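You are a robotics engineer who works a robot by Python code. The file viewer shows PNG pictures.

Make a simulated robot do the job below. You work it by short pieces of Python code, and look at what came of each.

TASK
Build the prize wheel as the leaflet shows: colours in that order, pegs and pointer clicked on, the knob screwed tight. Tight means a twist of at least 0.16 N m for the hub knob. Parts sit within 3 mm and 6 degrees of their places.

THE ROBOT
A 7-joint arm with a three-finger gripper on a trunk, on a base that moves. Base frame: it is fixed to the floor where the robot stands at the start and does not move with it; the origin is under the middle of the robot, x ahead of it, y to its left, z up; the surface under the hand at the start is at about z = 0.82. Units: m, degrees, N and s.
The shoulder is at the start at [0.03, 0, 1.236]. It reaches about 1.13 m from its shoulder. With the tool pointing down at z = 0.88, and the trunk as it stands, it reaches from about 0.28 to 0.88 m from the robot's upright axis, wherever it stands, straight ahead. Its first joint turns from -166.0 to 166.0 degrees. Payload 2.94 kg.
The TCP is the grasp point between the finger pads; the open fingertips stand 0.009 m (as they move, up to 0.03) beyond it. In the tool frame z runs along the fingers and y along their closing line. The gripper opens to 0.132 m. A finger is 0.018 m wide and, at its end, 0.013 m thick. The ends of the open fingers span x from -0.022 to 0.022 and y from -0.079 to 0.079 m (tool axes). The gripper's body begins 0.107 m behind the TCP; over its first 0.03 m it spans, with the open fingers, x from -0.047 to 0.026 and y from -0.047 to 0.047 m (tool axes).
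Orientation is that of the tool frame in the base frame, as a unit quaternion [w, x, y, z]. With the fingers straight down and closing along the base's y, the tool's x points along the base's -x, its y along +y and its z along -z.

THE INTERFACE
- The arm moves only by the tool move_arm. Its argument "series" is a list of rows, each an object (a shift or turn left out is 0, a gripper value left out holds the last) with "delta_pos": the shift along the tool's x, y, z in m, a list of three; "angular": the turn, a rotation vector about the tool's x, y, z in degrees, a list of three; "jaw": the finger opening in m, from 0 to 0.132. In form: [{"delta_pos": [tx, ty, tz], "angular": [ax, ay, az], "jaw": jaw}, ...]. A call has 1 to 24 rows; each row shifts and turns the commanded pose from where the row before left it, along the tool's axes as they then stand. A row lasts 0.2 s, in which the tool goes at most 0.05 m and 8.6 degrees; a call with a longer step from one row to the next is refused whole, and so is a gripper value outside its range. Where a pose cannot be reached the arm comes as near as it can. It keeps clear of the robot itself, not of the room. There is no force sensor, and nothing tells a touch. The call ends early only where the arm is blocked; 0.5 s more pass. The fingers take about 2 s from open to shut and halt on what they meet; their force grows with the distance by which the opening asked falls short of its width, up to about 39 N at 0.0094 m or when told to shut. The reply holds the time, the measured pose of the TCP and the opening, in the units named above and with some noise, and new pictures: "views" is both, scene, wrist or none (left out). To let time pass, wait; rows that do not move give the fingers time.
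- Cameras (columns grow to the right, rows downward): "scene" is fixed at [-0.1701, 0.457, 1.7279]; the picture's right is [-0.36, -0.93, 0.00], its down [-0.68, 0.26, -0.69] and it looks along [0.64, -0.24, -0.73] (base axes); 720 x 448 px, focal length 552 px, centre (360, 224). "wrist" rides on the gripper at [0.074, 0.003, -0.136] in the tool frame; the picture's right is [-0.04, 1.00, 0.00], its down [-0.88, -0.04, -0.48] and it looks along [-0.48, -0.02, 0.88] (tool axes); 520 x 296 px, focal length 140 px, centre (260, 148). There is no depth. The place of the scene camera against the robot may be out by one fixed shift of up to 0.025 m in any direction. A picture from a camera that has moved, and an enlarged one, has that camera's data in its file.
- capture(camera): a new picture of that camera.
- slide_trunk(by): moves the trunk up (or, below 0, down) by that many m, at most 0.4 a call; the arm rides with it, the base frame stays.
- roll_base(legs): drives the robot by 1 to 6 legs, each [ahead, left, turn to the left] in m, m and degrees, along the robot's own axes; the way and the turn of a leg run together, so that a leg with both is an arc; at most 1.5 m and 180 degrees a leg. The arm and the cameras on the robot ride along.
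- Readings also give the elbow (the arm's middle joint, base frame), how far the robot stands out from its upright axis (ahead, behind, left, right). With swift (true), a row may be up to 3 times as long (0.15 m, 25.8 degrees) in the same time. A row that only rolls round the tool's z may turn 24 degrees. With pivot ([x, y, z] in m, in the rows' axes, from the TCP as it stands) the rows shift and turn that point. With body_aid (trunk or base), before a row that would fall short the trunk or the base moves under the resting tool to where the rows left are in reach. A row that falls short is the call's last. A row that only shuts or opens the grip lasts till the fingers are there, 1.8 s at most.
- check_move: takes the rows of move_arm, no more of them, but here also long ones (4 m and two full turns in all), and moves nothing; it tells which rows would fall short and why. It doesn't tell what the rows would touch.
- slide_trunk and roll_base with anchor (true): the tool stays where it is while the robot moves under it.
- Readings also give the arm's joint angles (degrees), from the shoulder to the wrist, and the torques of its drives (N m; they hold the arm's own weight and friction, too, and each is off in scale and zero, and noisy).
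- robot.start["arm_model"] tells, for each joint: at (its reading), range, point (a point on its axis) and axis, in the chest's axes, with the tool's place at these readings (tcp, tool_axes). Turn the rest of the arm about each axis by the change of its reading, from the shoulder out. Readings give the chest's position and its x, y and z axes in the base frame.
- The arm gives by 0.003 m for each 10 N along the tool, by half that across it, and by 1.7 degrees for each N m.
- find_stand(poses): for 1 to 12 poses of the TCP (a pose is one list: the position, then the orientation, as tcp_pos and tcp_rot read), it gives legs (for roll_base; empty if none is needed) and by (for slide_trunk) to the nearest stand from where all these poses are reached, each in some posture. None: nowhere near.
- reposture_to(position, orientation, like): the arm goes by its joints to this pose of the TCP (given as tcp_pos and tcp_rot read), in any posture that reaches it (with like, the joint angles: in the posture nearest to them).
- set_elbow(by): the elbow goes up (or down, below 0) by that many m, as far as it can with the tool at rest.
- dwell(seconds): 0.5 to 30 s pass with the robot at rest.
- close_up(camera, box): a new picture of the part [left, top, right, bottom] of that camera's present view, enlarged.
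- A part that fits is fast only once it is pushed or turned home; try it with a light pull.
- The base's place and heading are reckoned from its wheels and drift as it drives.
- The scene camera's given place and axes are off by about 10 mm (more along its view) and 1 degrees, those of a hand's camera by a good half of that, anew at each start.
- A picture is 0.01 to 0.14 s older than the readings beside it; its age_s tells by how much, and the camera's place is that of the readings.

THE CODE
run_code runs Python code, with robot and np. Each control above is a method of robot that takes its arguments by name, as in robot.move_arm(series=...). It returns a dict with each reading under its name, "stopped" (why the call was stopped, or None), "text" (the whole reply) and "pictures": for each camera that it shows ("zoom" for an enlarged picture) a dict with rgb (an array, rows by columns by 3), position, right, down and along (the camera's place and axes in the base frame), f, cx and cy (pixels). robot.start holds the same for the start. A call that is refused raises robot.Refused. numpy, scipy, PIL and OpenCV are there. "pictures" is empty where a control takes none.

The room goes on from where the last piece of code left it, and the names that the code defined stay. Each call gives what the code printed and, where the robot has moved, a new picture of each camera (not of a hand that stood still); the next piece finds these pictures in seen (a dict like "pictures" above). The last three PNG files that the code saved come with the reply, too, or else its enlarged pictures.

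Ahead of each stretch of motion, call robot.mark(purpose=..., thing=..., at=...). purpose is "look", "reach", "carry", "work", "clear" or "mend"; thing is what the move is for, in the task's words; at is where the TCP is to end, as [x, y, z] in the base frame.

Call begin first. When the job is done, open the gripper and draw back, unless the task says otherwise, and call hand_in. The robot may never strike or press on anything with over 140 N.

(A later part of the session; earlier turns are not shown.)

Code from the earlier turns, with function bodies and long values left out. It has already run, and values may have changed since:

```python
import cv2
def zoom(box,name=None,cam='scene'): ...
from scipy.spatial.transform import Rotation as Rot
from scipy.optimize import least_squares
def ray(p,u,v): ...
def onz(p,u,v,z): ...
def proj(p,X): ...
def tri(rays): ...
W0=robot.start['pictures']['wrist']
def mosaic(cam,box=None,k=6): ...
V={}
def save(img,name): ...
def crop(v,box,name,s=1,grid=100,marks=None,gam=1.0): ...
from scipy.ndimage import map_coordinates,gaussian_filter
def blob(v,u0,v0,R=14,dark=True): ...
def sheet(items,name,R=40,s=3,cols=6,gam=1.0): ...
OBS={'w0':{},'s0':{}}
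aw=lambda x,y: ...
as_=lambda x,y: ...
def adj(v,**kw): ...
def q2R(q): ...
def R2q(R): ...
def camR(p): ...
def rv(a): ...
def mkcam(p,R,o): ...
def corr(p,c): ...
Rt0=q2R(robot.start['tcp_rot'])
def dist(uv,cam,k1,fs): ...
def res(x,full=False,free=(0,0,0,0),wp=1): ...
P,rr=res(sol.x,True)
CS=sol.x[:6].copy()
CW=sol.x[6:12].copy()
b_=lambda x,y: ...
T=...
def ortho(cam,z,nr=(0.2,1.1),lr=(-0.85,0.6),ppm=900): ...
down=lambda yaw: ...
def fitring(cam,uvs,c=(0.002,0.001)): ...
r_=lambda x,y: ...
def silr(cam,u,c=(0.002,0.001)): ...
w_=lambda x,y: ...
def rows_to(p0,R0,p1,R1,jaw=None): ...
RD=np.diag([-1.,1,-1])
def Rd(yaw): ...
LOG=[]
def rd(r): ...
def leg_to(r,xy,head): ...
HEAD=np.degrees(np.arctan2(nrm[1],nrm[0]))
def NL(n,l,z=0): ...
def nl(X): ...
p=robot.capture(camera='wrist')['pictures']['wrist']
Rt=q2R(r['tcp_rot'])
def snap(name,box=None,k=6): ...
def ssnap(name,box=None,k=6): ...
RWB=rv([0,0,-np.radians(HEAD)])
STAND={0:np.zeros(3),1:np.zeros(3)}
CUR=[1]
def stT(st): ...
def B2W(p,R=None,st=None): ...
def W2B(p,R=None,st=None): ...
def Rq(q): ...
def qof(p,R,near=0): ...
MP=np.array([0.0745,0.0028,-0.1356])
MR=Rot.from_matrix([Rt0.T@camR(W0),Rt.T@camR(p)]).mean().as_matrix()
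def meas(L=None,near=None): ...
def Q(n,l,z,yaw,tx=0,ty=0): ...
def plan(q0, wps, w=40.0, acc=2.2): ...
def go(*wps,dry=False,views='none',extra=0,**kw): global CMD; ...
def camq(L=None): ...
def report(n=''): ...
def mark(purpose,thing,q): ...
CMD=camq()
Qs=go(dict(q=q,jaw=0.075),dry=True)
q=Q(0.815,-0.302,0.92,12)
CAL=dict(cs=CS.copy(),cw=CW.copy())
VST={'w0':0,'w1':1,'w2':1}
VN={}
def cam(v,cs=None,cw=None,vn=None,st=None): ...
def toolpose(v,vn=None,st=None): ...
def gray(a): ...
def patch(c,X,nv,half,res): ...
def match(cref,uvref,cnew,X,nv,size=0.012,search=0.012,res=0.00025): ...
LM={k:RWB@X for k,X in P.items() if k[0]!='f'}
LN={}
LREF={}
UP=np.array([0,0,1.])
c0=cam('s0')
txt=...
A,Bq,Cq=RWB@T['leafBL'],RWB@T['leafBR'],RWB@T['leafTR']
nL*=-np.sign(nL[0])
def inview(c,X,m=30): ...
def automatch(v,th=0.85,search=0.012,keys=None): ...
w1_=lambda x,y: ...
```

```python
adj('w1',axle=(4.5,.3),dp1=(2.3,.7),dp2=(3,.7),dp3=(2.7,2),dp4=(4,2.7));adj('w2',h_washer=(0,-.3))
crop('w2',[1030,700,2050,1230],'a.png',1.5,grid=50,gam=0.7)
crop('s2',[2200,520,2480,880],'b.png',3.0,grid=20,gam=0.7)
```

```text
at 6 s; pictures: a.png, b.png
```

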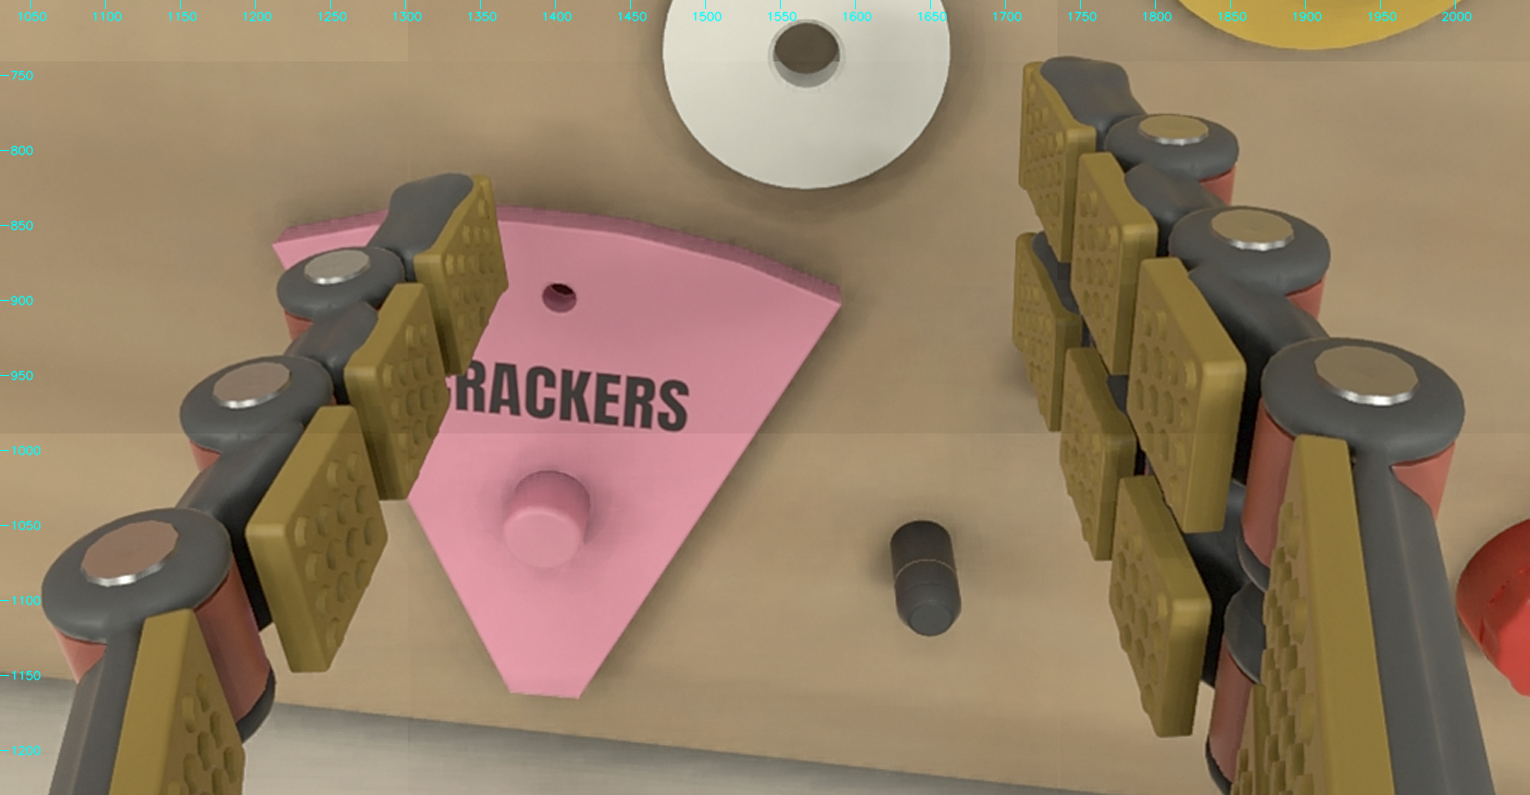

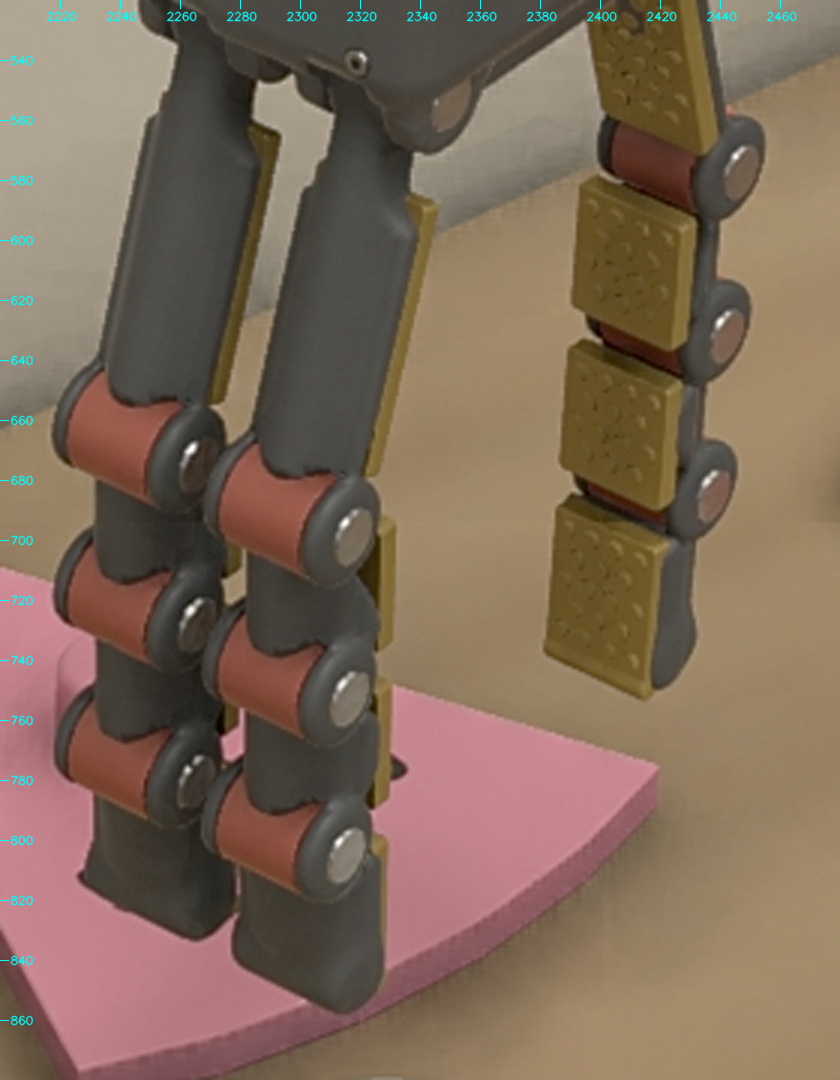

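```python
a_=lambda x,y:np.array([1030+x/1.5,700+y/1.5]);c_=lambda x,y:np.array([2200+x/3,520+y/3])
TF={}  # tool-fixed features: (wrist view, scene view) -> {name:(uv_w,uv_s)}
TF[('w0','s0')]={k:(OBS['w0'].pop(k),OBS['s0'].pop(k)) for k in('fa0','fa1','fa2','ft0','ft1','ft2')}
TF[('w2','s2')]=dict(fa0=(a_(1174,127),c_(347,858)),fa1=(a_(1253,226),c_(351,699)),fa2=(a_(1367,370),c_(354,538)),ft0=(a_(336,264),c_(714,497)),ft1=(a_(251,381),c_(728,337)),ft2=(a_(130,550),c_(741,174)),tn=(a_(489,179),c_(646,698)),tf=(a_(507,286),c_(545,650)))
PLANES=[lambda k:k[:2] in('h_','t_') and k!='h_washer' and not k.endswith('2'),lambda k:k[:2]=='dp']
def ba(views,verbose=True,sp=0.0006,sr=0.001):
    cnt={}
    for v in OBS:
        if v in views or V[v]['cam']=='scene':
            for k in OBS[v]: cnt[k]=cnt.get(k,0)+1
    ks=[k for k in cnt if cnt[k]>1];ix={k:i for i,k in enumerate(ks)}
    for k in ks:
        if k not in LM: LM[k]=tri([ray(cam(v),*OBS[v][k]) for v in OBS if k in OBS[v]])[0]
    sts=sorted({VST[v] for v in views}-{1})
    tf=[(pr,k) for pr in TF for k in TF[pr]]
    T0=[]
    for pr,k in tf:
        X=tri([ray(cam(pr[0]),*TF[pr][k][0]),ray(cam(pr[1]),*TF[pr][k][1])])[0];o,R=toolpose(pr[0]);T0.append(R.T@(X-o))
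    x0=np.r_[CAL['cs'],CAL['cw'],np.concatenate([STAND[s] for s in sts]),np.concatenate([VN.get(v,np.zeros(6)) for v in views]),np.array([LM[k] for k in ks]).ravel(),np.ravel(T0)]
    vs=[v for v in OBS if (v in views or V[v]['cam']=='scene') and any(k in ix for k in OBS[v])]
    ob={v:([k for k in OBS[v] if k in ix],) for v in vs};ob={v:(o[0],[ix[k] for k in o[0]],np.array([OBS[v][k] for k in o[0]]),np.array([1.5 if k in('tc','leafBL','h_washer') else .7 for k in o[0]])[:,None]) for v,o in ob.items()}
    pl=[[ix[k] for k in ks if f(k)] for f in PLANES]
    def un(x):
        i=12;S={1:np.zeros(3)}
        for s in sts: S[s]=x[i:i+3];i+=3
        N={}
        for v in views: N[v]=x[i:i+6];i+=6
        X=x[i:i+3*len(ks)].reshape(-1,3);i+=3*len(ks)
        return x[:6],x[6:12],S,N,X,dict(zip(tf,x[i:].reshape(-1,3)))
    def f(x,full=False):
        cs,cw,S,N,X,Tt=un(x);r=[];C={};rep={}
        for v in set(vs)|{a for pr in TF for a in pr}: C[v]=cam(v,cs,cw,N.get(v),S[VST[v]] if v in VST else None)
        for v in vs:
            e=proj(C[v],X[ob[v][1]])-ob[v][2];rep[v]=dict(zip(ob[v][0],e));r.append((e/ob[v][3]).ravel())
        for pr in TF:
            o,R=toolpose(pr[0],N[pr[0]],S[VST[pr[0]]]);t={k:Tt[(pr,k)] for k in TF[pr]}
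            for k in t:
                Xw=o+R@t[k];r.append((proj(C[pr[0]],Xw)-TF[pr][k][0])/2.5);r.append((proj(C[pr[1]],Xw)-TF[pr][k][1])/0.8)
            for i in '012':
                if 'fa'+i in t and 'ft'+i in t: a,b=t['fa'+i],t['ft'+i];r.append([(a[1]+b[1])/0.001,(a[2]-b[2])/0.0005,(a[0]-b[0]-0.013)/0.0005])
            if 'tn' in t: r.append([(t['tn'][0]+t['tf'][0])/0.0006])
            if pr[0]=='w0': r.append([(t['fa0'][2]+0.0165)/0.005])
        r+=[cs[:3]/0.02,cs[3:]/0.015,cw[:3]/0.005,cw[3:]/0.009]
        for s in sts: r.append(S[s]/[0.02,0.02,0.02])
        for v in views: r+=[N[v][:3]/sp,N[v][3:]/sr]
        for p_ in pl: r.append((X[p_,2]-X[p_,2].mean())/0.0001)
        if full: return rep
        return np.concatenate(r)
    s=least_squares(f,x0,x_scale=0.001,loss='soft_l1',f_scale=2,max_nfev=40)
    cs,cw,S,N,X,Tt=un(s.x);CAL.update(cs=cs.copy(),cw=cw.copy());VN.update(N);LM.update(dict(zip(ks,X)))
    for a in sts: STAND[a]=S[a].copy()
    sd=np.sqrt(np.diag(np.linalg.inv(s.jac.T@s.jac)))
    if verbose:
        print('cost',s.cost,'n',len(s.fun)-len(s.x));print('cs',cs[:3],np.degrees(cs[3:]),'\ncw',cw[:3],np.degrees(cw[3:]),'sd',sd[6:9],np.degrees(sd[9:12]));print({a:(S[a][:2],np.degrees(S[a][2])) for a in sts})
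        for v in views: print(v,(N[v][:3]*1e3).round(2),np.degrees(N[v][3:]).round(3))
        for v,d in f(s.x,True).items(): print(v,'rms %.2f'%np.sqrt(np.mean(np.square(list(d.values())))),{k:e.round(1).tolist() for k,e in d.items() if np.abs(e).max()>1.5})
    return Tt
Tt=ba(['w0','w1','w2'])
for k,v in Tt.items(): print(k,v)
for k in LM:
    if k[0] not in 'Lt' or k=='tc': print(k,LM[k])
```

```text
cost 15.290080164774508 n 186
cs [0.0222 0.0032 0.0015] [ 1.0782  0.0704 -0.2541] 
cw [ 0.0055 -0.0046 -0.0014] [-0.2492  0.1726  0.2351] sd [0.0003 0.0018 0.0032] [0.065  0.0785 0.0981]
{0: (array([-0.0017, -0.0028]), np.float64(0.08224650122097617))}
w0 [-0.   -0.   -0.38] [-0.014 -0.052  0.   ]
w1 [-0.3  -0.31 -0.13] [0.005 0.047 0.01 ]
w2 [0.31 0.33 0.54] [ 0.001  0.    -0.022]
w0 rms 0.18 {}
s0 rms 0.14 {}
w1 rms 0.15 {}
s1 rms 0.07 {}
w2 rms 0.15 {}
(('w0', 's0'), 'fa0') [ 0.023   0.0785 -0.0176]
(('w0', 's0'), 'fa1') [ 0.0228  0.0791 -0.0437]
(('w0', 's0'), 'fa2') [ 0.0228  0.0798 -0.0694]
(('w0', 's0'), 'ft0') [ 0.01   -0.0786 -0.0175]
(('w0', 's0'), 'ft1') [ 0.01   -0.0791 -0.0435]
(('w0', 's0'), 'ft2') [ 0.0099 -0.0801 -0.0695]
(('w2', 's2'), 'fa0') [0.0229 0.05   0.0012]
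(('w2', 's2'), 'fa1') [ 0.023   0.0506 -0.025 ]
(('w2', 's2'), 'fa2') [ 0.0229  0.0513 -0.0508]
(('w2', 's2'), 'ft0') [ 0.0099 -0.0501  0.0012]
(('w2', 's2'), 'ft1') [ 0.01   -0.0506 -0.025 ]
(('w2', 's2'), 'ft2') [ 0.0098 -0.0513 -0.0508]
(('w2', 's2'), 'tn') [ 0.0089 -0.0376  0.029 ]
(('w2', 's2'), 'tf') [-0.0089 -0.0376  0.0289]
axle [ 0.4746 -0.1124  0.9158]
dhub [0.4981 0.2502 0.853 ]
dp1 [0.4161 0.1345 0.8473]
dp2 [0.5219 0.1104 0.8472]
dp3 [0.6137 0.1682 0.8473]
dp4 [0.6376 0.2741 0.8472]
dp5 [0.5797 0.3659 0.8473]
h_blue [ 0.4543 -0.4272  0.8251]
h_green [ 0.6251 -0.506   0.825 ]
h_orange [ 0.9099 -0.5915  0.825 ]
h_pink [ 0.8702 -0.3379  0.825 ]
h_purple [ 0.612  -0.3614  0.8251]
h_red [ 0.7626 -0.4651  0.825 ]
h_washer [ 0.8098 -0.2954  0.826 ]
h_white [ 0.762  -0.3655  0.825 ]
h_yellow [ 0.4834 -0.6875  0.825 ]
leafBL [0.7362 0.4351 0.8224]
tc [ 1.0091 -0.7728  0.8164]
at 6 s; pictures: none, as the robot has not moved
```

```python
def circ(c,r,a0=0,a1=360,n=72,R=None):
    a=np.radians(np.linspace(a0,a1,n,endpoint=(a1-a0)<360));X=np.stack([r*np.cos(a),r*np.sin(a),0*a],1)
    return np.asarray(c)+(X if R is None else X@R.T)
def azim(cm,c): d=cm['position']-c;return np.degrees(np.arctan2(d[1],d[0]))
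def near(cm,c,r,half=75,n=36): a=azim(cm,np.asarray(c));return circ(c,r,a-half,a+half,n)
def far(cm,c,r,half=75,n=36): a=azim(cm,np.asarray(c))+180;return circ(c,r,a-half,a+half,n)
def line(a,b,n=16,m=0.08): return np.asarray(a)+np.linspace(m,1-m,n)[:,None]*(np.asarray(b)-np.asarray(a))
def sil(cm,a,b,r,n=12):
    a=np.asarray(a,float);b=np.asarray(b,float);u=(b-a)/np.linalg.norm(b-a);d=cm['position']-a;d=d-u*(d@u);D=np.linalg.norm(d);d/=D;e=np.cross(u,d)
    s=r/D;c=np.sqrt(1-s*s)
    return [line(a+r*(s*d+k*c*e),b+r*(s*d+k*c*e),n) for k in(1,-1)]
def edgefit(model,x0,cams,search=(10,6,3,2),sd=None,thr=4,show=None,zoomf=2,gam=0.8,pad=40):
    cams=[cam(c) if isinstance(c,str) else c for c in cams];x=np.array(x0,float);x0=x.copy()
    sd=np.full(len(x),1.0) if sd is None else np.array(sd,float)
    for S in search:
        E=[]
        for cm in cams:
            pl=model(x,cm);uv=[proj(cm,p_) for p_ in pl];tg=np.concatenate([np.gradient(u,axis=0) for u in uv]);uv=np.concatenate(uv)
            tg/=np.linalg.norm(tg,axis=1,keepdims=True)+1e-12;nm=np.stack([-tg[:,1],tg[:,0]],1)
            t=np.arange(-S-2,S+2.01,0.5);pr=0
            for k in(-1.5,0,1.5):
                g=(uv[:,None]+t[None,:,None]*nm[:,None]+k*tg[:,None]-.5).astype(np.float32)
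                pr=pr+cv2.remap(cm['rgb'],g[...,0],g[...,1],cv2.INTER_LINEAR).astype(float)/3
            pr=255*(pr/255)**0.8
            pr=gaussian_filter(pr,(0,1.2,0));G=np.linalg.norm(np.gradient(pr,axis=1),axis=2)*2
            sc=G*np.exp(-.5*(t/(S*.9))**2);sc[:,:3]=0;sc[:,-3:]=0
            pk=(G>=np.roll(G,1,1))&(G>=np.roll(G,-1,1));i=(sc*pk).argmax(1);j=np.arange(len(i));i=np.clip(i,1,len(t)-2)
            a,b,c=G[j,i-1],G[j,i],G[j,i+1];off=t[i]+.25*np.clip((a-c)/(a-2*b+c-1e-9),-2,2)
            ok=(b>thr)&pk[j,i]&(i>2)&(pr.max(2).min(1)>0)
            E.append((uv+off[:,None]*nm,nm,ok))
        def f(x):
            r=[((proj(cm,np.concatenate(model(x,cm)))-e)*nm).sum(1)[ok] for cm,(e,nm,ok) in zip(cams,E)]
            return np.concatenate(r)
        fs=max(0.6,S/4)
        def g(x):
            r=f(x);return np.r_[np.sign(r)*fs*np.sqrt(np.log1p((r/fs)**2)),(x-x0)/sd]
        s=least_squares(g,x,x_scale=np.minimum(sd,0.01),max_nfev=30);x=s.x
    r=f(x);info='edges %d/%d med|r| %.2f'%((np.abs(r)<1.2).sum(),sum(len(e[2]) for e in E),np.median(np.abs(r)))
    if show: overlay(model,x,cams,show,zoomf,gam,pad)
    return x,info
def overlay(model,x,cams,name,zoomf=2,gam=.8,pad=40):
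    ims=[]
    for cm in cams:
        cm=cam(cm) if isinstance(cm,str) else cm
        uv=proj(cm,np.concatenate(model(x,cm)));H,W=cm['rgb'].shape[:2]
        lo=np.clip(uv.min(0)-pad,0,[W-50,H-50]);hi=np.clip(uv.max(0)+pad,lo+50,[W,H])
        s=min(zoomf,760/(hi-lo).max());ims.append(crop(cm,[*lo,*hi],None,s,grid=50 if s>1.5 else 100,marks=uv,gam=gam))
    H=max(i.shape[0] for i in ims);save(np.hstack([cv2.copyMakeBorder(i,0,H-i.shape[0],0,4,cv2.BORDER_CONSTANT) for i in ims]),name)
ZT=0.817
def mwasher(x,cm): return [circ(x[:3],x[3]),circ(x[:3]-[0,0,0.0005],x[4],n=24),near(cm,[x[0],x[1],x[5]],x[3])]
xw,i=edgefit(mwasher,[0.8098,-0.2954,0.8265,0.027,0.006,0.817],['s0','w1','w2'],show='a.png',zoomf=2.5);print('washer',xw,i)
def mstand(x,cm):
    c=lambda z:np.array([x[0],x[1],z])
    return [circ(c(x[2]),x[3]),near(cm,c(x[4]),x[3]),circ(c(x[4]),x[5],n=100)]+sil(cm,c(x[2]+.012),c(0.895),x[6])+[circ(c(x[7]),x[8],n=20)]
xs,i=edgefit(mstand,[0.4746,-0.1124,0.851,0.027,0.829,0.11,0.006,0.9158,0.003],['s0','w0','w1'],search=(16,10,6,3,2),thr=2,show='b.png',gam=.55);print('stand',xs,i)
def mdisc(x,cm):
    c=lambda z:np.array([x[0],x[1],z])
    return [circ(c(x[2]),x[3]),circ(c(x[2]),x[4],n=30),near(cm,c(x[5]),x[3]),circ(c(x[5]),x[6],n=120)]
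xd,i=edgefit(mdisc,[0.4981,0.2502,0.853,0.018,0.006,0.824,0.16],['s0','w0'],search=(16,10,6,3,2),thr=2,show='c.png',gam=.7);print('disc',xd,i)
```

```text
washer [ 0.8101 -0.2954  0.8267  0.027   0.0063  0.8169] edges 388/396 med|r| 0.14
stand [ 0.4747 -0.1123  0.8569  0.026   0.8297  0.1093  0.0059  0.9145  0.0039] edges 570/756 med|r| 0.24
disc [0.4981 0.2502 0.8529 0.0179 0.0062 0.825  0.1598] edges 470/516 med|r| 0.12
at 6 s; pictures: a.png, c.png
```

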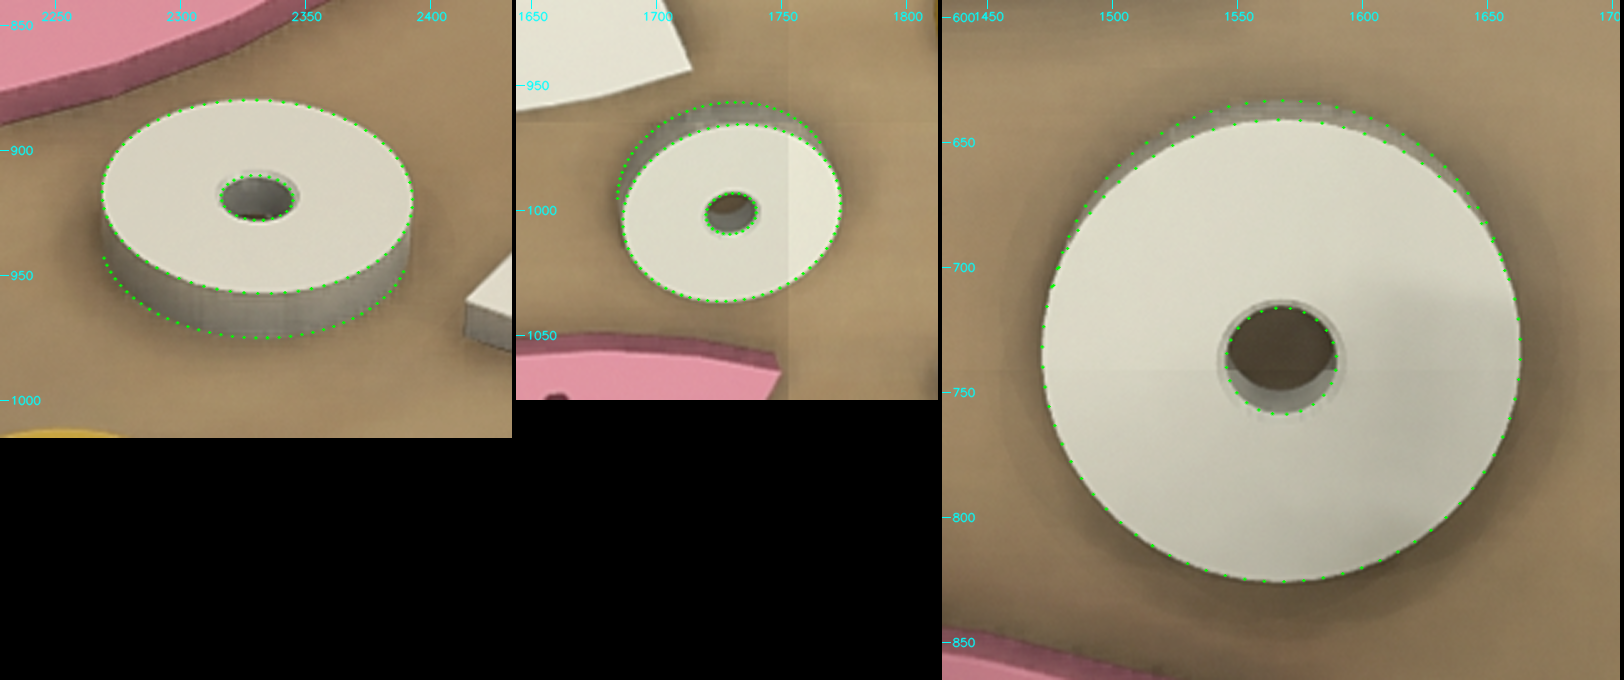

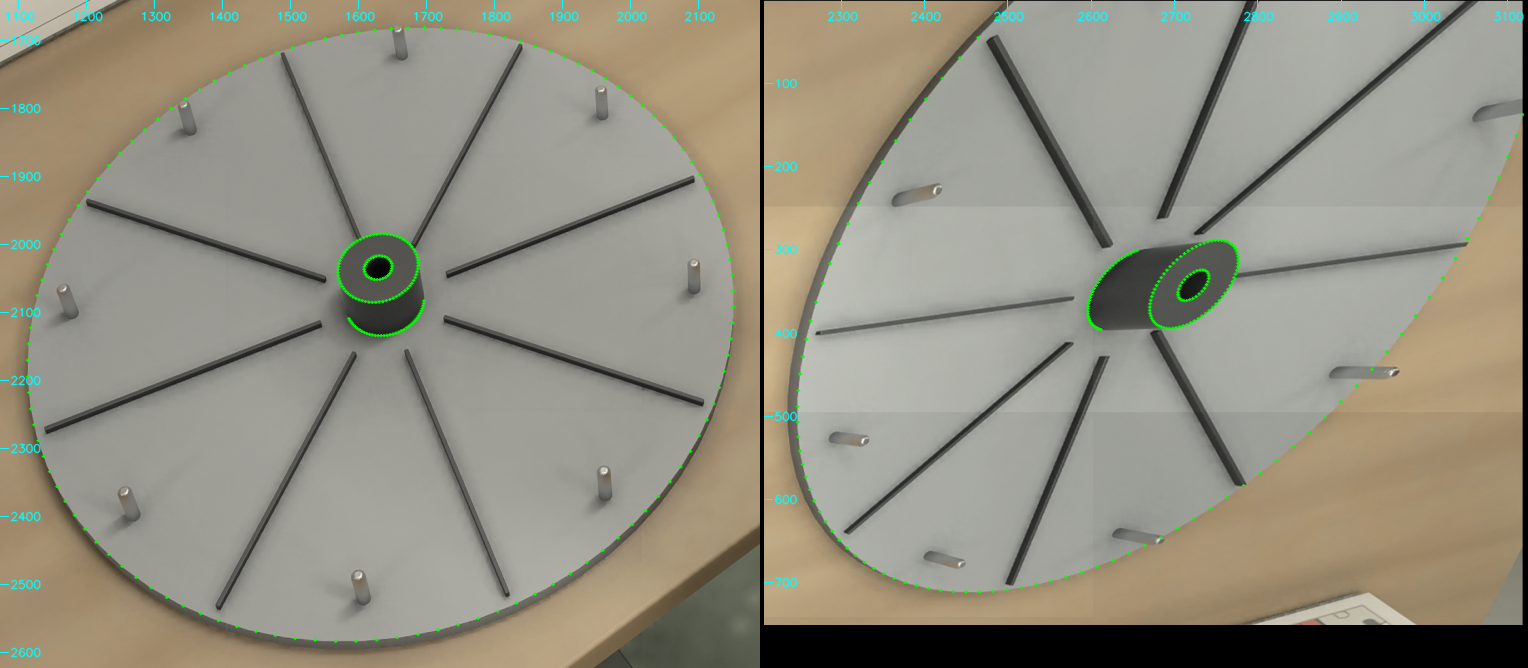

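```python
def tipz(w): return 0.0313-(0.059-np.sqrt(0.059**2-(w/2+0.014-0.035)**2))
def actual(v): return qof(*toolpose(v),near=CMD[3])
OFF=actual('w2')-CMD;print('OFF',OFF)
def aim(q): return np.asarray(q,float)-OFF
q=Q(0.8101,-0.2954,0.850,12)
mark('reach','washer',q)
go(dict(q=aim(q+[0,0,0.03,0,0,0]),v=0.12,b=0.02),dict(q=aim(q),v=0.07))
snap('w3',[100,0,420,200]);ssnap('s3',[330,90,450,164])
def pnp(v,keys=None,sp=0.0008,sr=0.002,verbose=True):
    ks=[k for k in OBS[v] if k in LM and (keys is None or k in keys)]
    def f(n): return np.r_[((proj(cam(v,vn=n),np.array([LM[k] for k in ks]))-np.array([OBS[v][k] for k in ks]))/0.6).ravel(),n[:3]/sp,n[3:]/sr]
    s=least_squares(f,np.zeros(6),x_scale=0.001,loss='soft_l1');VN[v]=s.x
    if verbose: print(v,'pnp',len(ks),'corr',(s.x[:3]*1e3).round(2),np.degrees(s.x[3:]).round(3),'rms %.2f'%(0.6*np.sqrt(np.mean(s.fun[:-6]**2))),'actual-cmd',((actual(v)-CMD)*[1e3,1e3,1e3,1,1,1]).round(2))
VST['w3']=1
print(automatch('w3',search=0.005))
crop('w3',[600,0,2520,1200],'a.png',0.7)
crop('s3',[2100,600,2600,980],'b.png',2)
```

```text
OFF [-0.001  -0.0004  0.0011 -0.2421 -0.1658  0.2246]
t 7.2 rows 5 cmd [ 0.8111 -0.295   0.8489 12.2421  0.1658 -0.2246] 
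  meas-cmd [-1.82 -0.88  0.02 -0.11 -0.05  0.22] cam-cmd [-1.77  0.32  0.21  0.1   0.05  0.19] w 0.0743 
  j [-0.9, 48.7, 23.2, 68.4, 0.3, 39.3, -11.3] tq [0.22, -34.69, -20.24, -10.19, 0.14, 0.0, 0.03] trunk [-0.3, 0.24]
[('t_white', 0.97), ('t_pink', 0.98)]
at 7 s; pictures: scene, wrist, a.png, b.png
```

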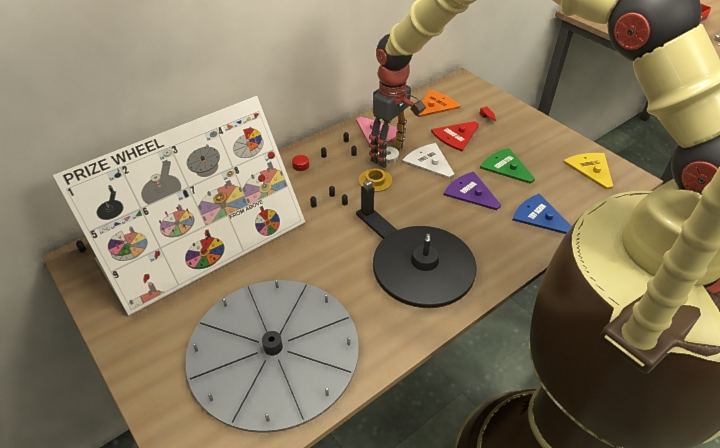

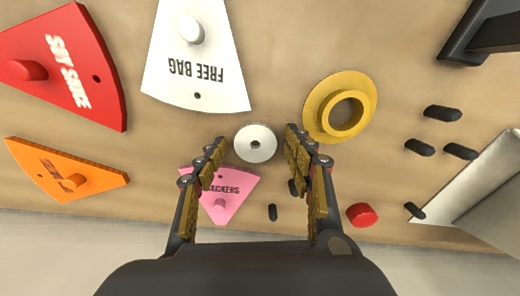

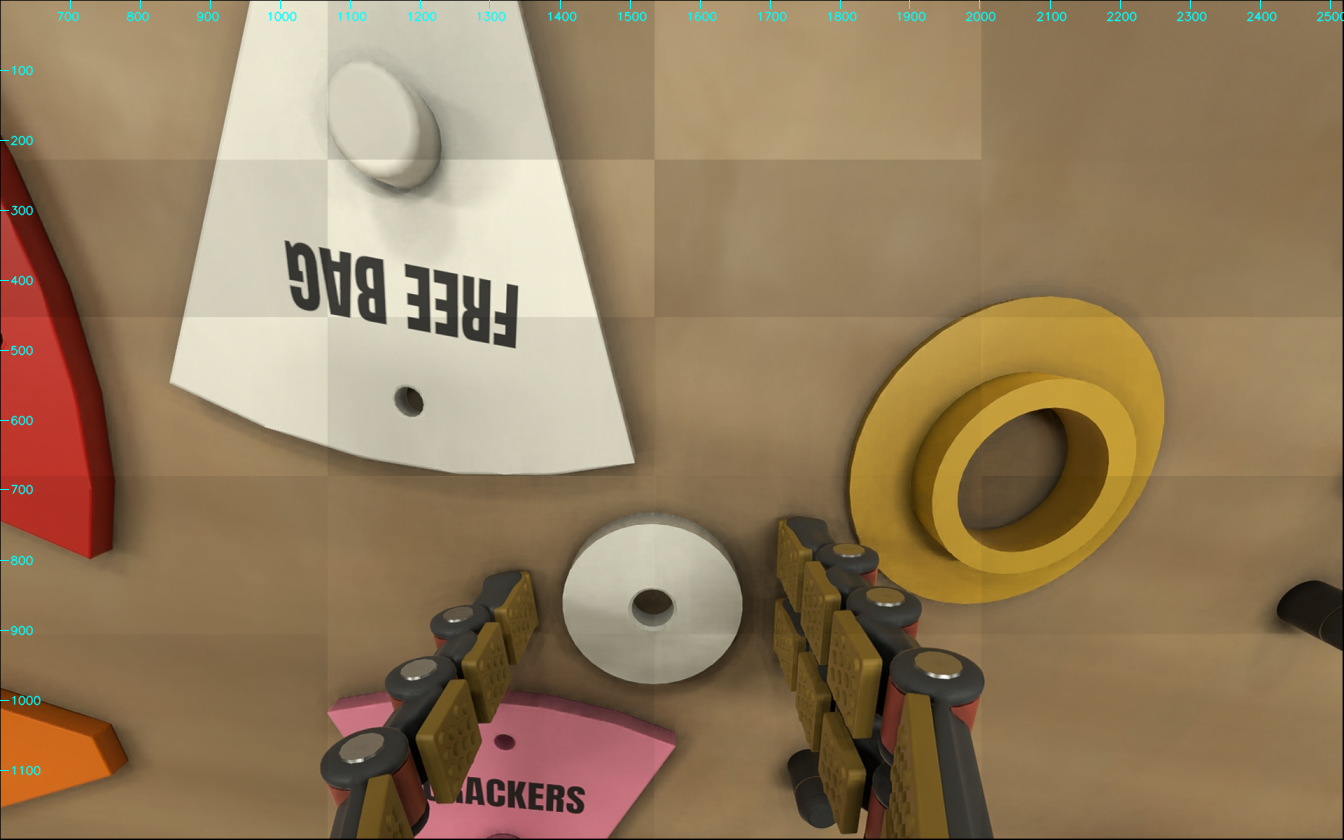

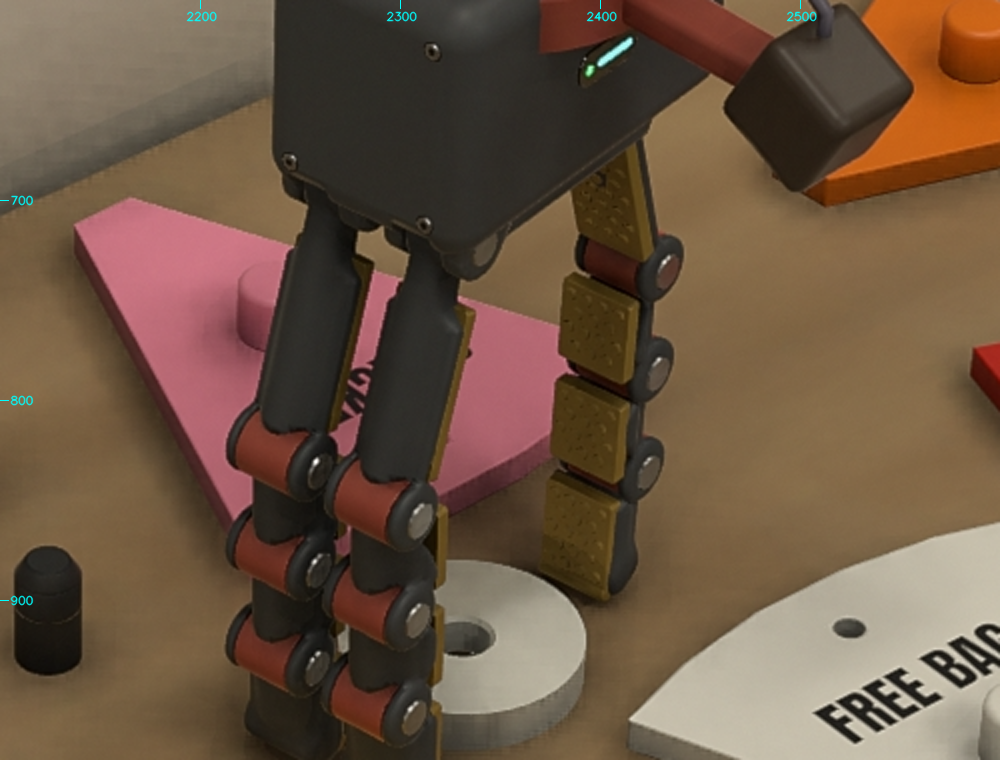

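```python
def autoholes(v,keys,R=None):
    c=cam(v)
    for k in keys:
        X=LM[k]
        if not inview(c,X,40): continue
        rr=0.0033*c['f']/((X-c['position'])@c['along'])
        try: OBS[v][k]=blob(v,*proj(c,X),R=int(rr*1.9+6))
        except Exception as e: print(k,e)
autoholes('w3',['h_white','h_pink'])
OBS['w3']['h_washer']=blob('w3',1532,869,R=45)
pnp('w3')
def intool(v,X): o,R=toolpose(v);return (np.asarray(X)-o)@R
x,i=edgefit(mwasher,xw,['w3'],sd=[1,1,1,1e-6,1,1]);print(x,i,intool('w3',x[:3]))
o,R=toolpose('w3');print(proj(cam('s3'),o+R@Tt[(('w2','s2'),'tn')]),(2100+607/2,600+599/2),o)
```

```text
w3 pnp 5 corr [-1.78 -0.6   0.35] [-0.033  0.042 -0.073] rms 0.17 actual-cmd [-3.63 -0.45  0.51  0.02  0.02  0.23]
[ 0.8102 -0.2954  0.8267  0.027   0.0063  0.8169] edges 130/132 med|r| 0.16 [-0.0026 -0.0006  0.0227]
[2402.1743  900.0376] (2403.5, 899.5) [ 0.8074 -0.2954  0.8494]
at 7 s; pictures: none, as the robot has not moved
```

```python
def grip(w):
    r=rd(robot.move_arm(series=[dict(jaw=float(w))],views='wrist'));LOG[-1]['cam']={a:b for a,b in r['pictures']['wrist'].items() if a!='rgb'};LOG[-1]['cmd']=CMD.copy();report(1);return r
def run(*parts,views='wrist'):
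    # parts: lists of waypoints, or a number = jaw-only row, or ('wait',n)
    global CMD
    rows=[];q=CMD.copy();qa=[]
    for pt in parts:
        if isinstance(pt,float): rows.append(dict(jaw=pt));qa.append(q.copy())
        elif isinstance(pt,tuple):
            for _ in range(pt[1]): rows.append(dict(delta_pos=[0,0,0]));qa.append(q.copy())
        else:
            rw,Qs=plan(q,[x if isinstance(x,dict) else dict(q=x) for x in pt]);rows+=rw;qa+=list(Qs[1:]);q=Qs[-1].copy()
    if len(rows)>24: print('split',len(rows))
    for i in range(0,len(rows),24):
        r=rd(robot.move_arm(series=rows[i:i+24],views='wrist'))
        LOG[-1]['cam']={a:b for a,b in r['pictures']['wrist'].items() if a!='rgb'}
        CMD=qa[min(i+24,len(rows))-1].copy();LOG[-1]['cmd']=CMD.copy()
        if r['stopped']: print('STOPPED',r['text']);break
    report(len(rows));return r
OFF=actual('w3')-CMD
q=Q(0.8101,-0.2954,0.8497,12)
run([dict(q=aim(q),jaw=0.063)],0.048)
snap('w3b',[170,50,343,190]);VST['w3b']=1
automatch('w3b',search=0.005);autoholes('w3b',['h_white','h_pink']);pnp('w3b')
x,i=edgefit(mwasher,xw,['w3b'],sd=[1,1,1,1e-6,1,1],show='a.png');print(x,i,intool('w3b',x[:3]))
```

```text
t 8.2 rows 2 cmd [ 0.8137 -0.295   0.8492 11.9783 -0.0214 -0.2296] 
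  meas-cmd [-4.08 -1.96  1.21  0.15  0.14  0.34] cam-cmd [-2.01 -0.89  1.55  0.25  0.23  0.16] w 0.0514 
  j [-0.9, 49.1, 22.9, 67.9, 0.2, 39.7, -11.3] tq [0.07, -33.9, -20.91, -10.76, 0.15, 0.1, 0.0] trunk [-0.3, 0.24]
w3b pnp 3 corr [-1.98  0.8   2.03] [0.026 0.005 0.075] rms 0.31 actual-cmd [-4.03  0.07  3.57  0.32  0.26  0.16]
[ 0.8092 -0.295   0.8293  0.027   0.0063  0.8196] edges 126/132 med|r| 0.18 [ 0.0006 -0.0001  0.0234]
at 8 s; pictures: scene, wrist, a.png
```

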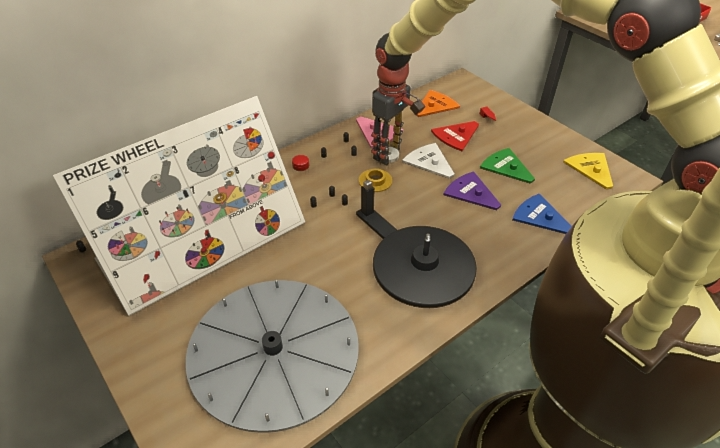

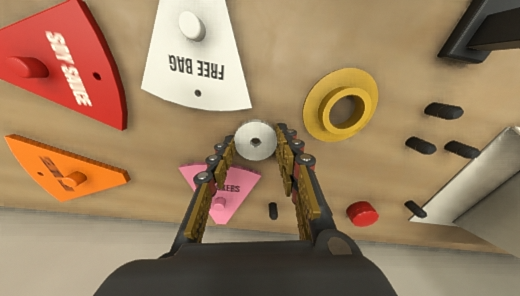

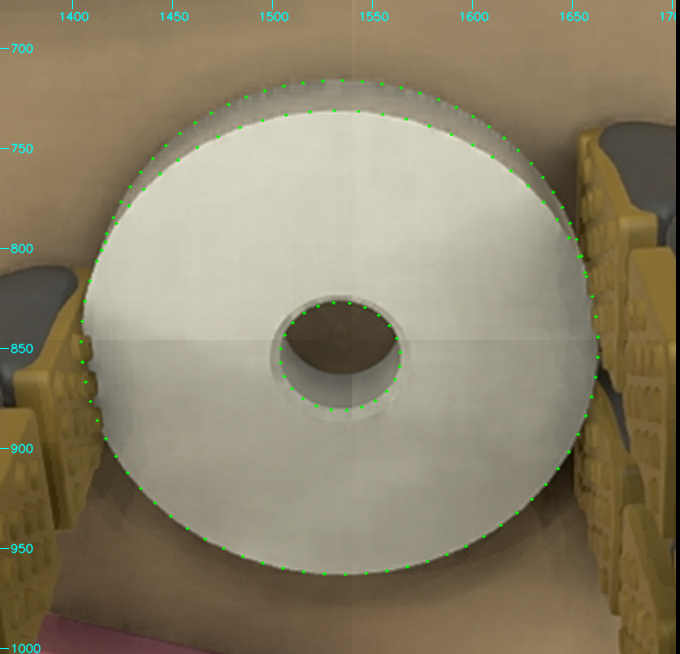

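```python
ssnap('s3b',[330,100,450,174])
x,i=edgefit(mwasher,x,['s3b'],sd=[1e-6,1,1,1e-6,1e-6,1],show='a.png',zoomf=4);print(x,i)
x,i=edgefit(mwasher,xw,['s3b'],sd=[1,1,1e-6,1e-6,1e-6,1]);print(x,i)
print(OBS['w3b'])
print([ (L['time'],L['tcp_pos'],L['chest position'],L['robot x, y, heading'],L['chest axes'][2]) for L in LOG])
```

```text
[ 0.8092 -0.2959  0.8269  0.027   0.0063  0.8172] edges 79/132 med|r| 0.33
[ 0.8094 -0.2961  0.8267  0.027   0.0063  0.817 ] edges 78/132 med|r| 0.36
{'t_white': array([1186.1977,  407.9477]), 'h_white': array([1187.7364,  557.529 ]), 'h_pink': array([1321.9107, 1043.012 ])}
[(2.6, [0.6658, -0.2075, 1.1188], [0.1766, -0.27, 1.2356], [0.174, -0.2721, 17.5], [0.0038, 0.0011, 1.0]), (5.6, [0.8688, -0.0454, 0.9208], [0.1783, -0.2695, 1.2347], [0.1738, -0.2719, 17.5], [0.0057, 0.0028, 1.0]), (7.2, [0.8607, -0.0401, 0.8489], [0.1786, -0.2693, 1.2347], [0.1738, -0.2719, 17.5], [0.006, 0.003, 1.0]), (8.2, [0.8614, -0.041, 0.8504], [0.1784, -0.2694, 1.2347], [0.1738, -0.2719, 17.5], [0.0058, 0.0029, 1.0])]
at 8 s; pictures: a.png
```

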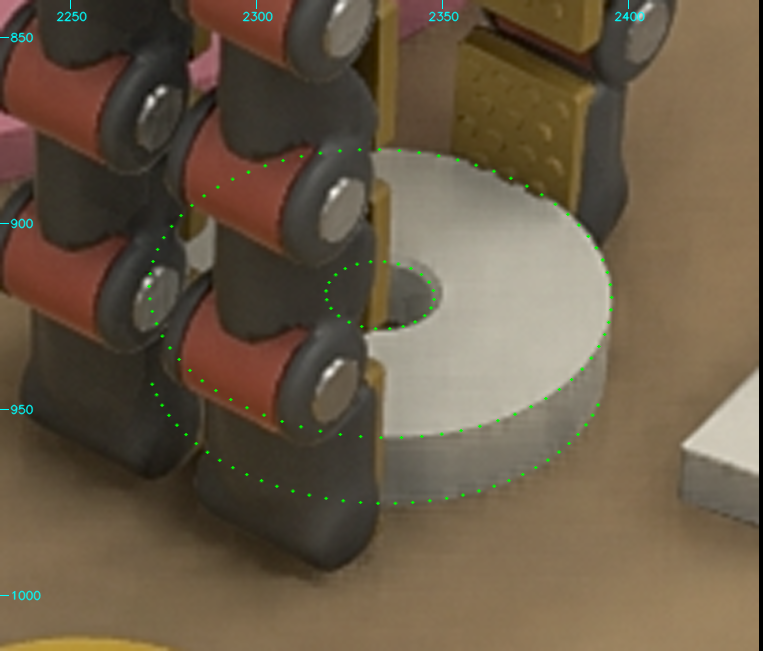

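```python
OFF=np.array([-0.0028,-0.0006,0.0009,0.05,0.05,0.2])
AX=np.array([0.4747,-0.1123])
def place(Xw,Xt,yaw,tx=0,ty=0):
    q=Q(0,0,0,yaw,tx,ty);q[:3]=np.asarray(Xw,float)-Rq(q)@np.asarray(Xt,float);return q
wt=np.array([0.0006,-0.0001,0.0334])
q=place([*AX,0.9158+0.006],wt,12)
mark('carry','washer',q)
up=CMD.copy();up[2]=0.93
run([dict(q=up,v=0.15,b=0.06),dict(q=aim(q+[0.04,-0.02,0.02,0,0,0]),b=0.04),dict(q=aim(q),v=0.1)])
snap('w4',[170,40,430,230]);VST['w4']=1;ssnap('s4',[370,190,490,264])
crop('w4',[1020,240,2580,1380],'a.png',0.8);crop('s4',[2300,1150,2900,1580],'b.png',2,gam=.7)
```

```text
t 11.7 rows 14 cmd [ 0.4781 -0.1115  0.9543 11.95   -0.05   -0.2   ] 
  meas-cmd [-2.76 -2.07  2.    0.18  0.17  0.31] cam-cmd [-3.25 -2.07  0.64  0.24  0.2   0.12] w 0.0514 
  j [-28.1, 6.8, 36.8, 113.8, 0.2, 22.3, 15.9] tq [-1.0, -19.47, -15.54, -6.22, -0.17, -0.02, 0.11] trunk [-0.3, 0.24]
at 12 s; pictures: scene, wrist, a.png, b.png
```

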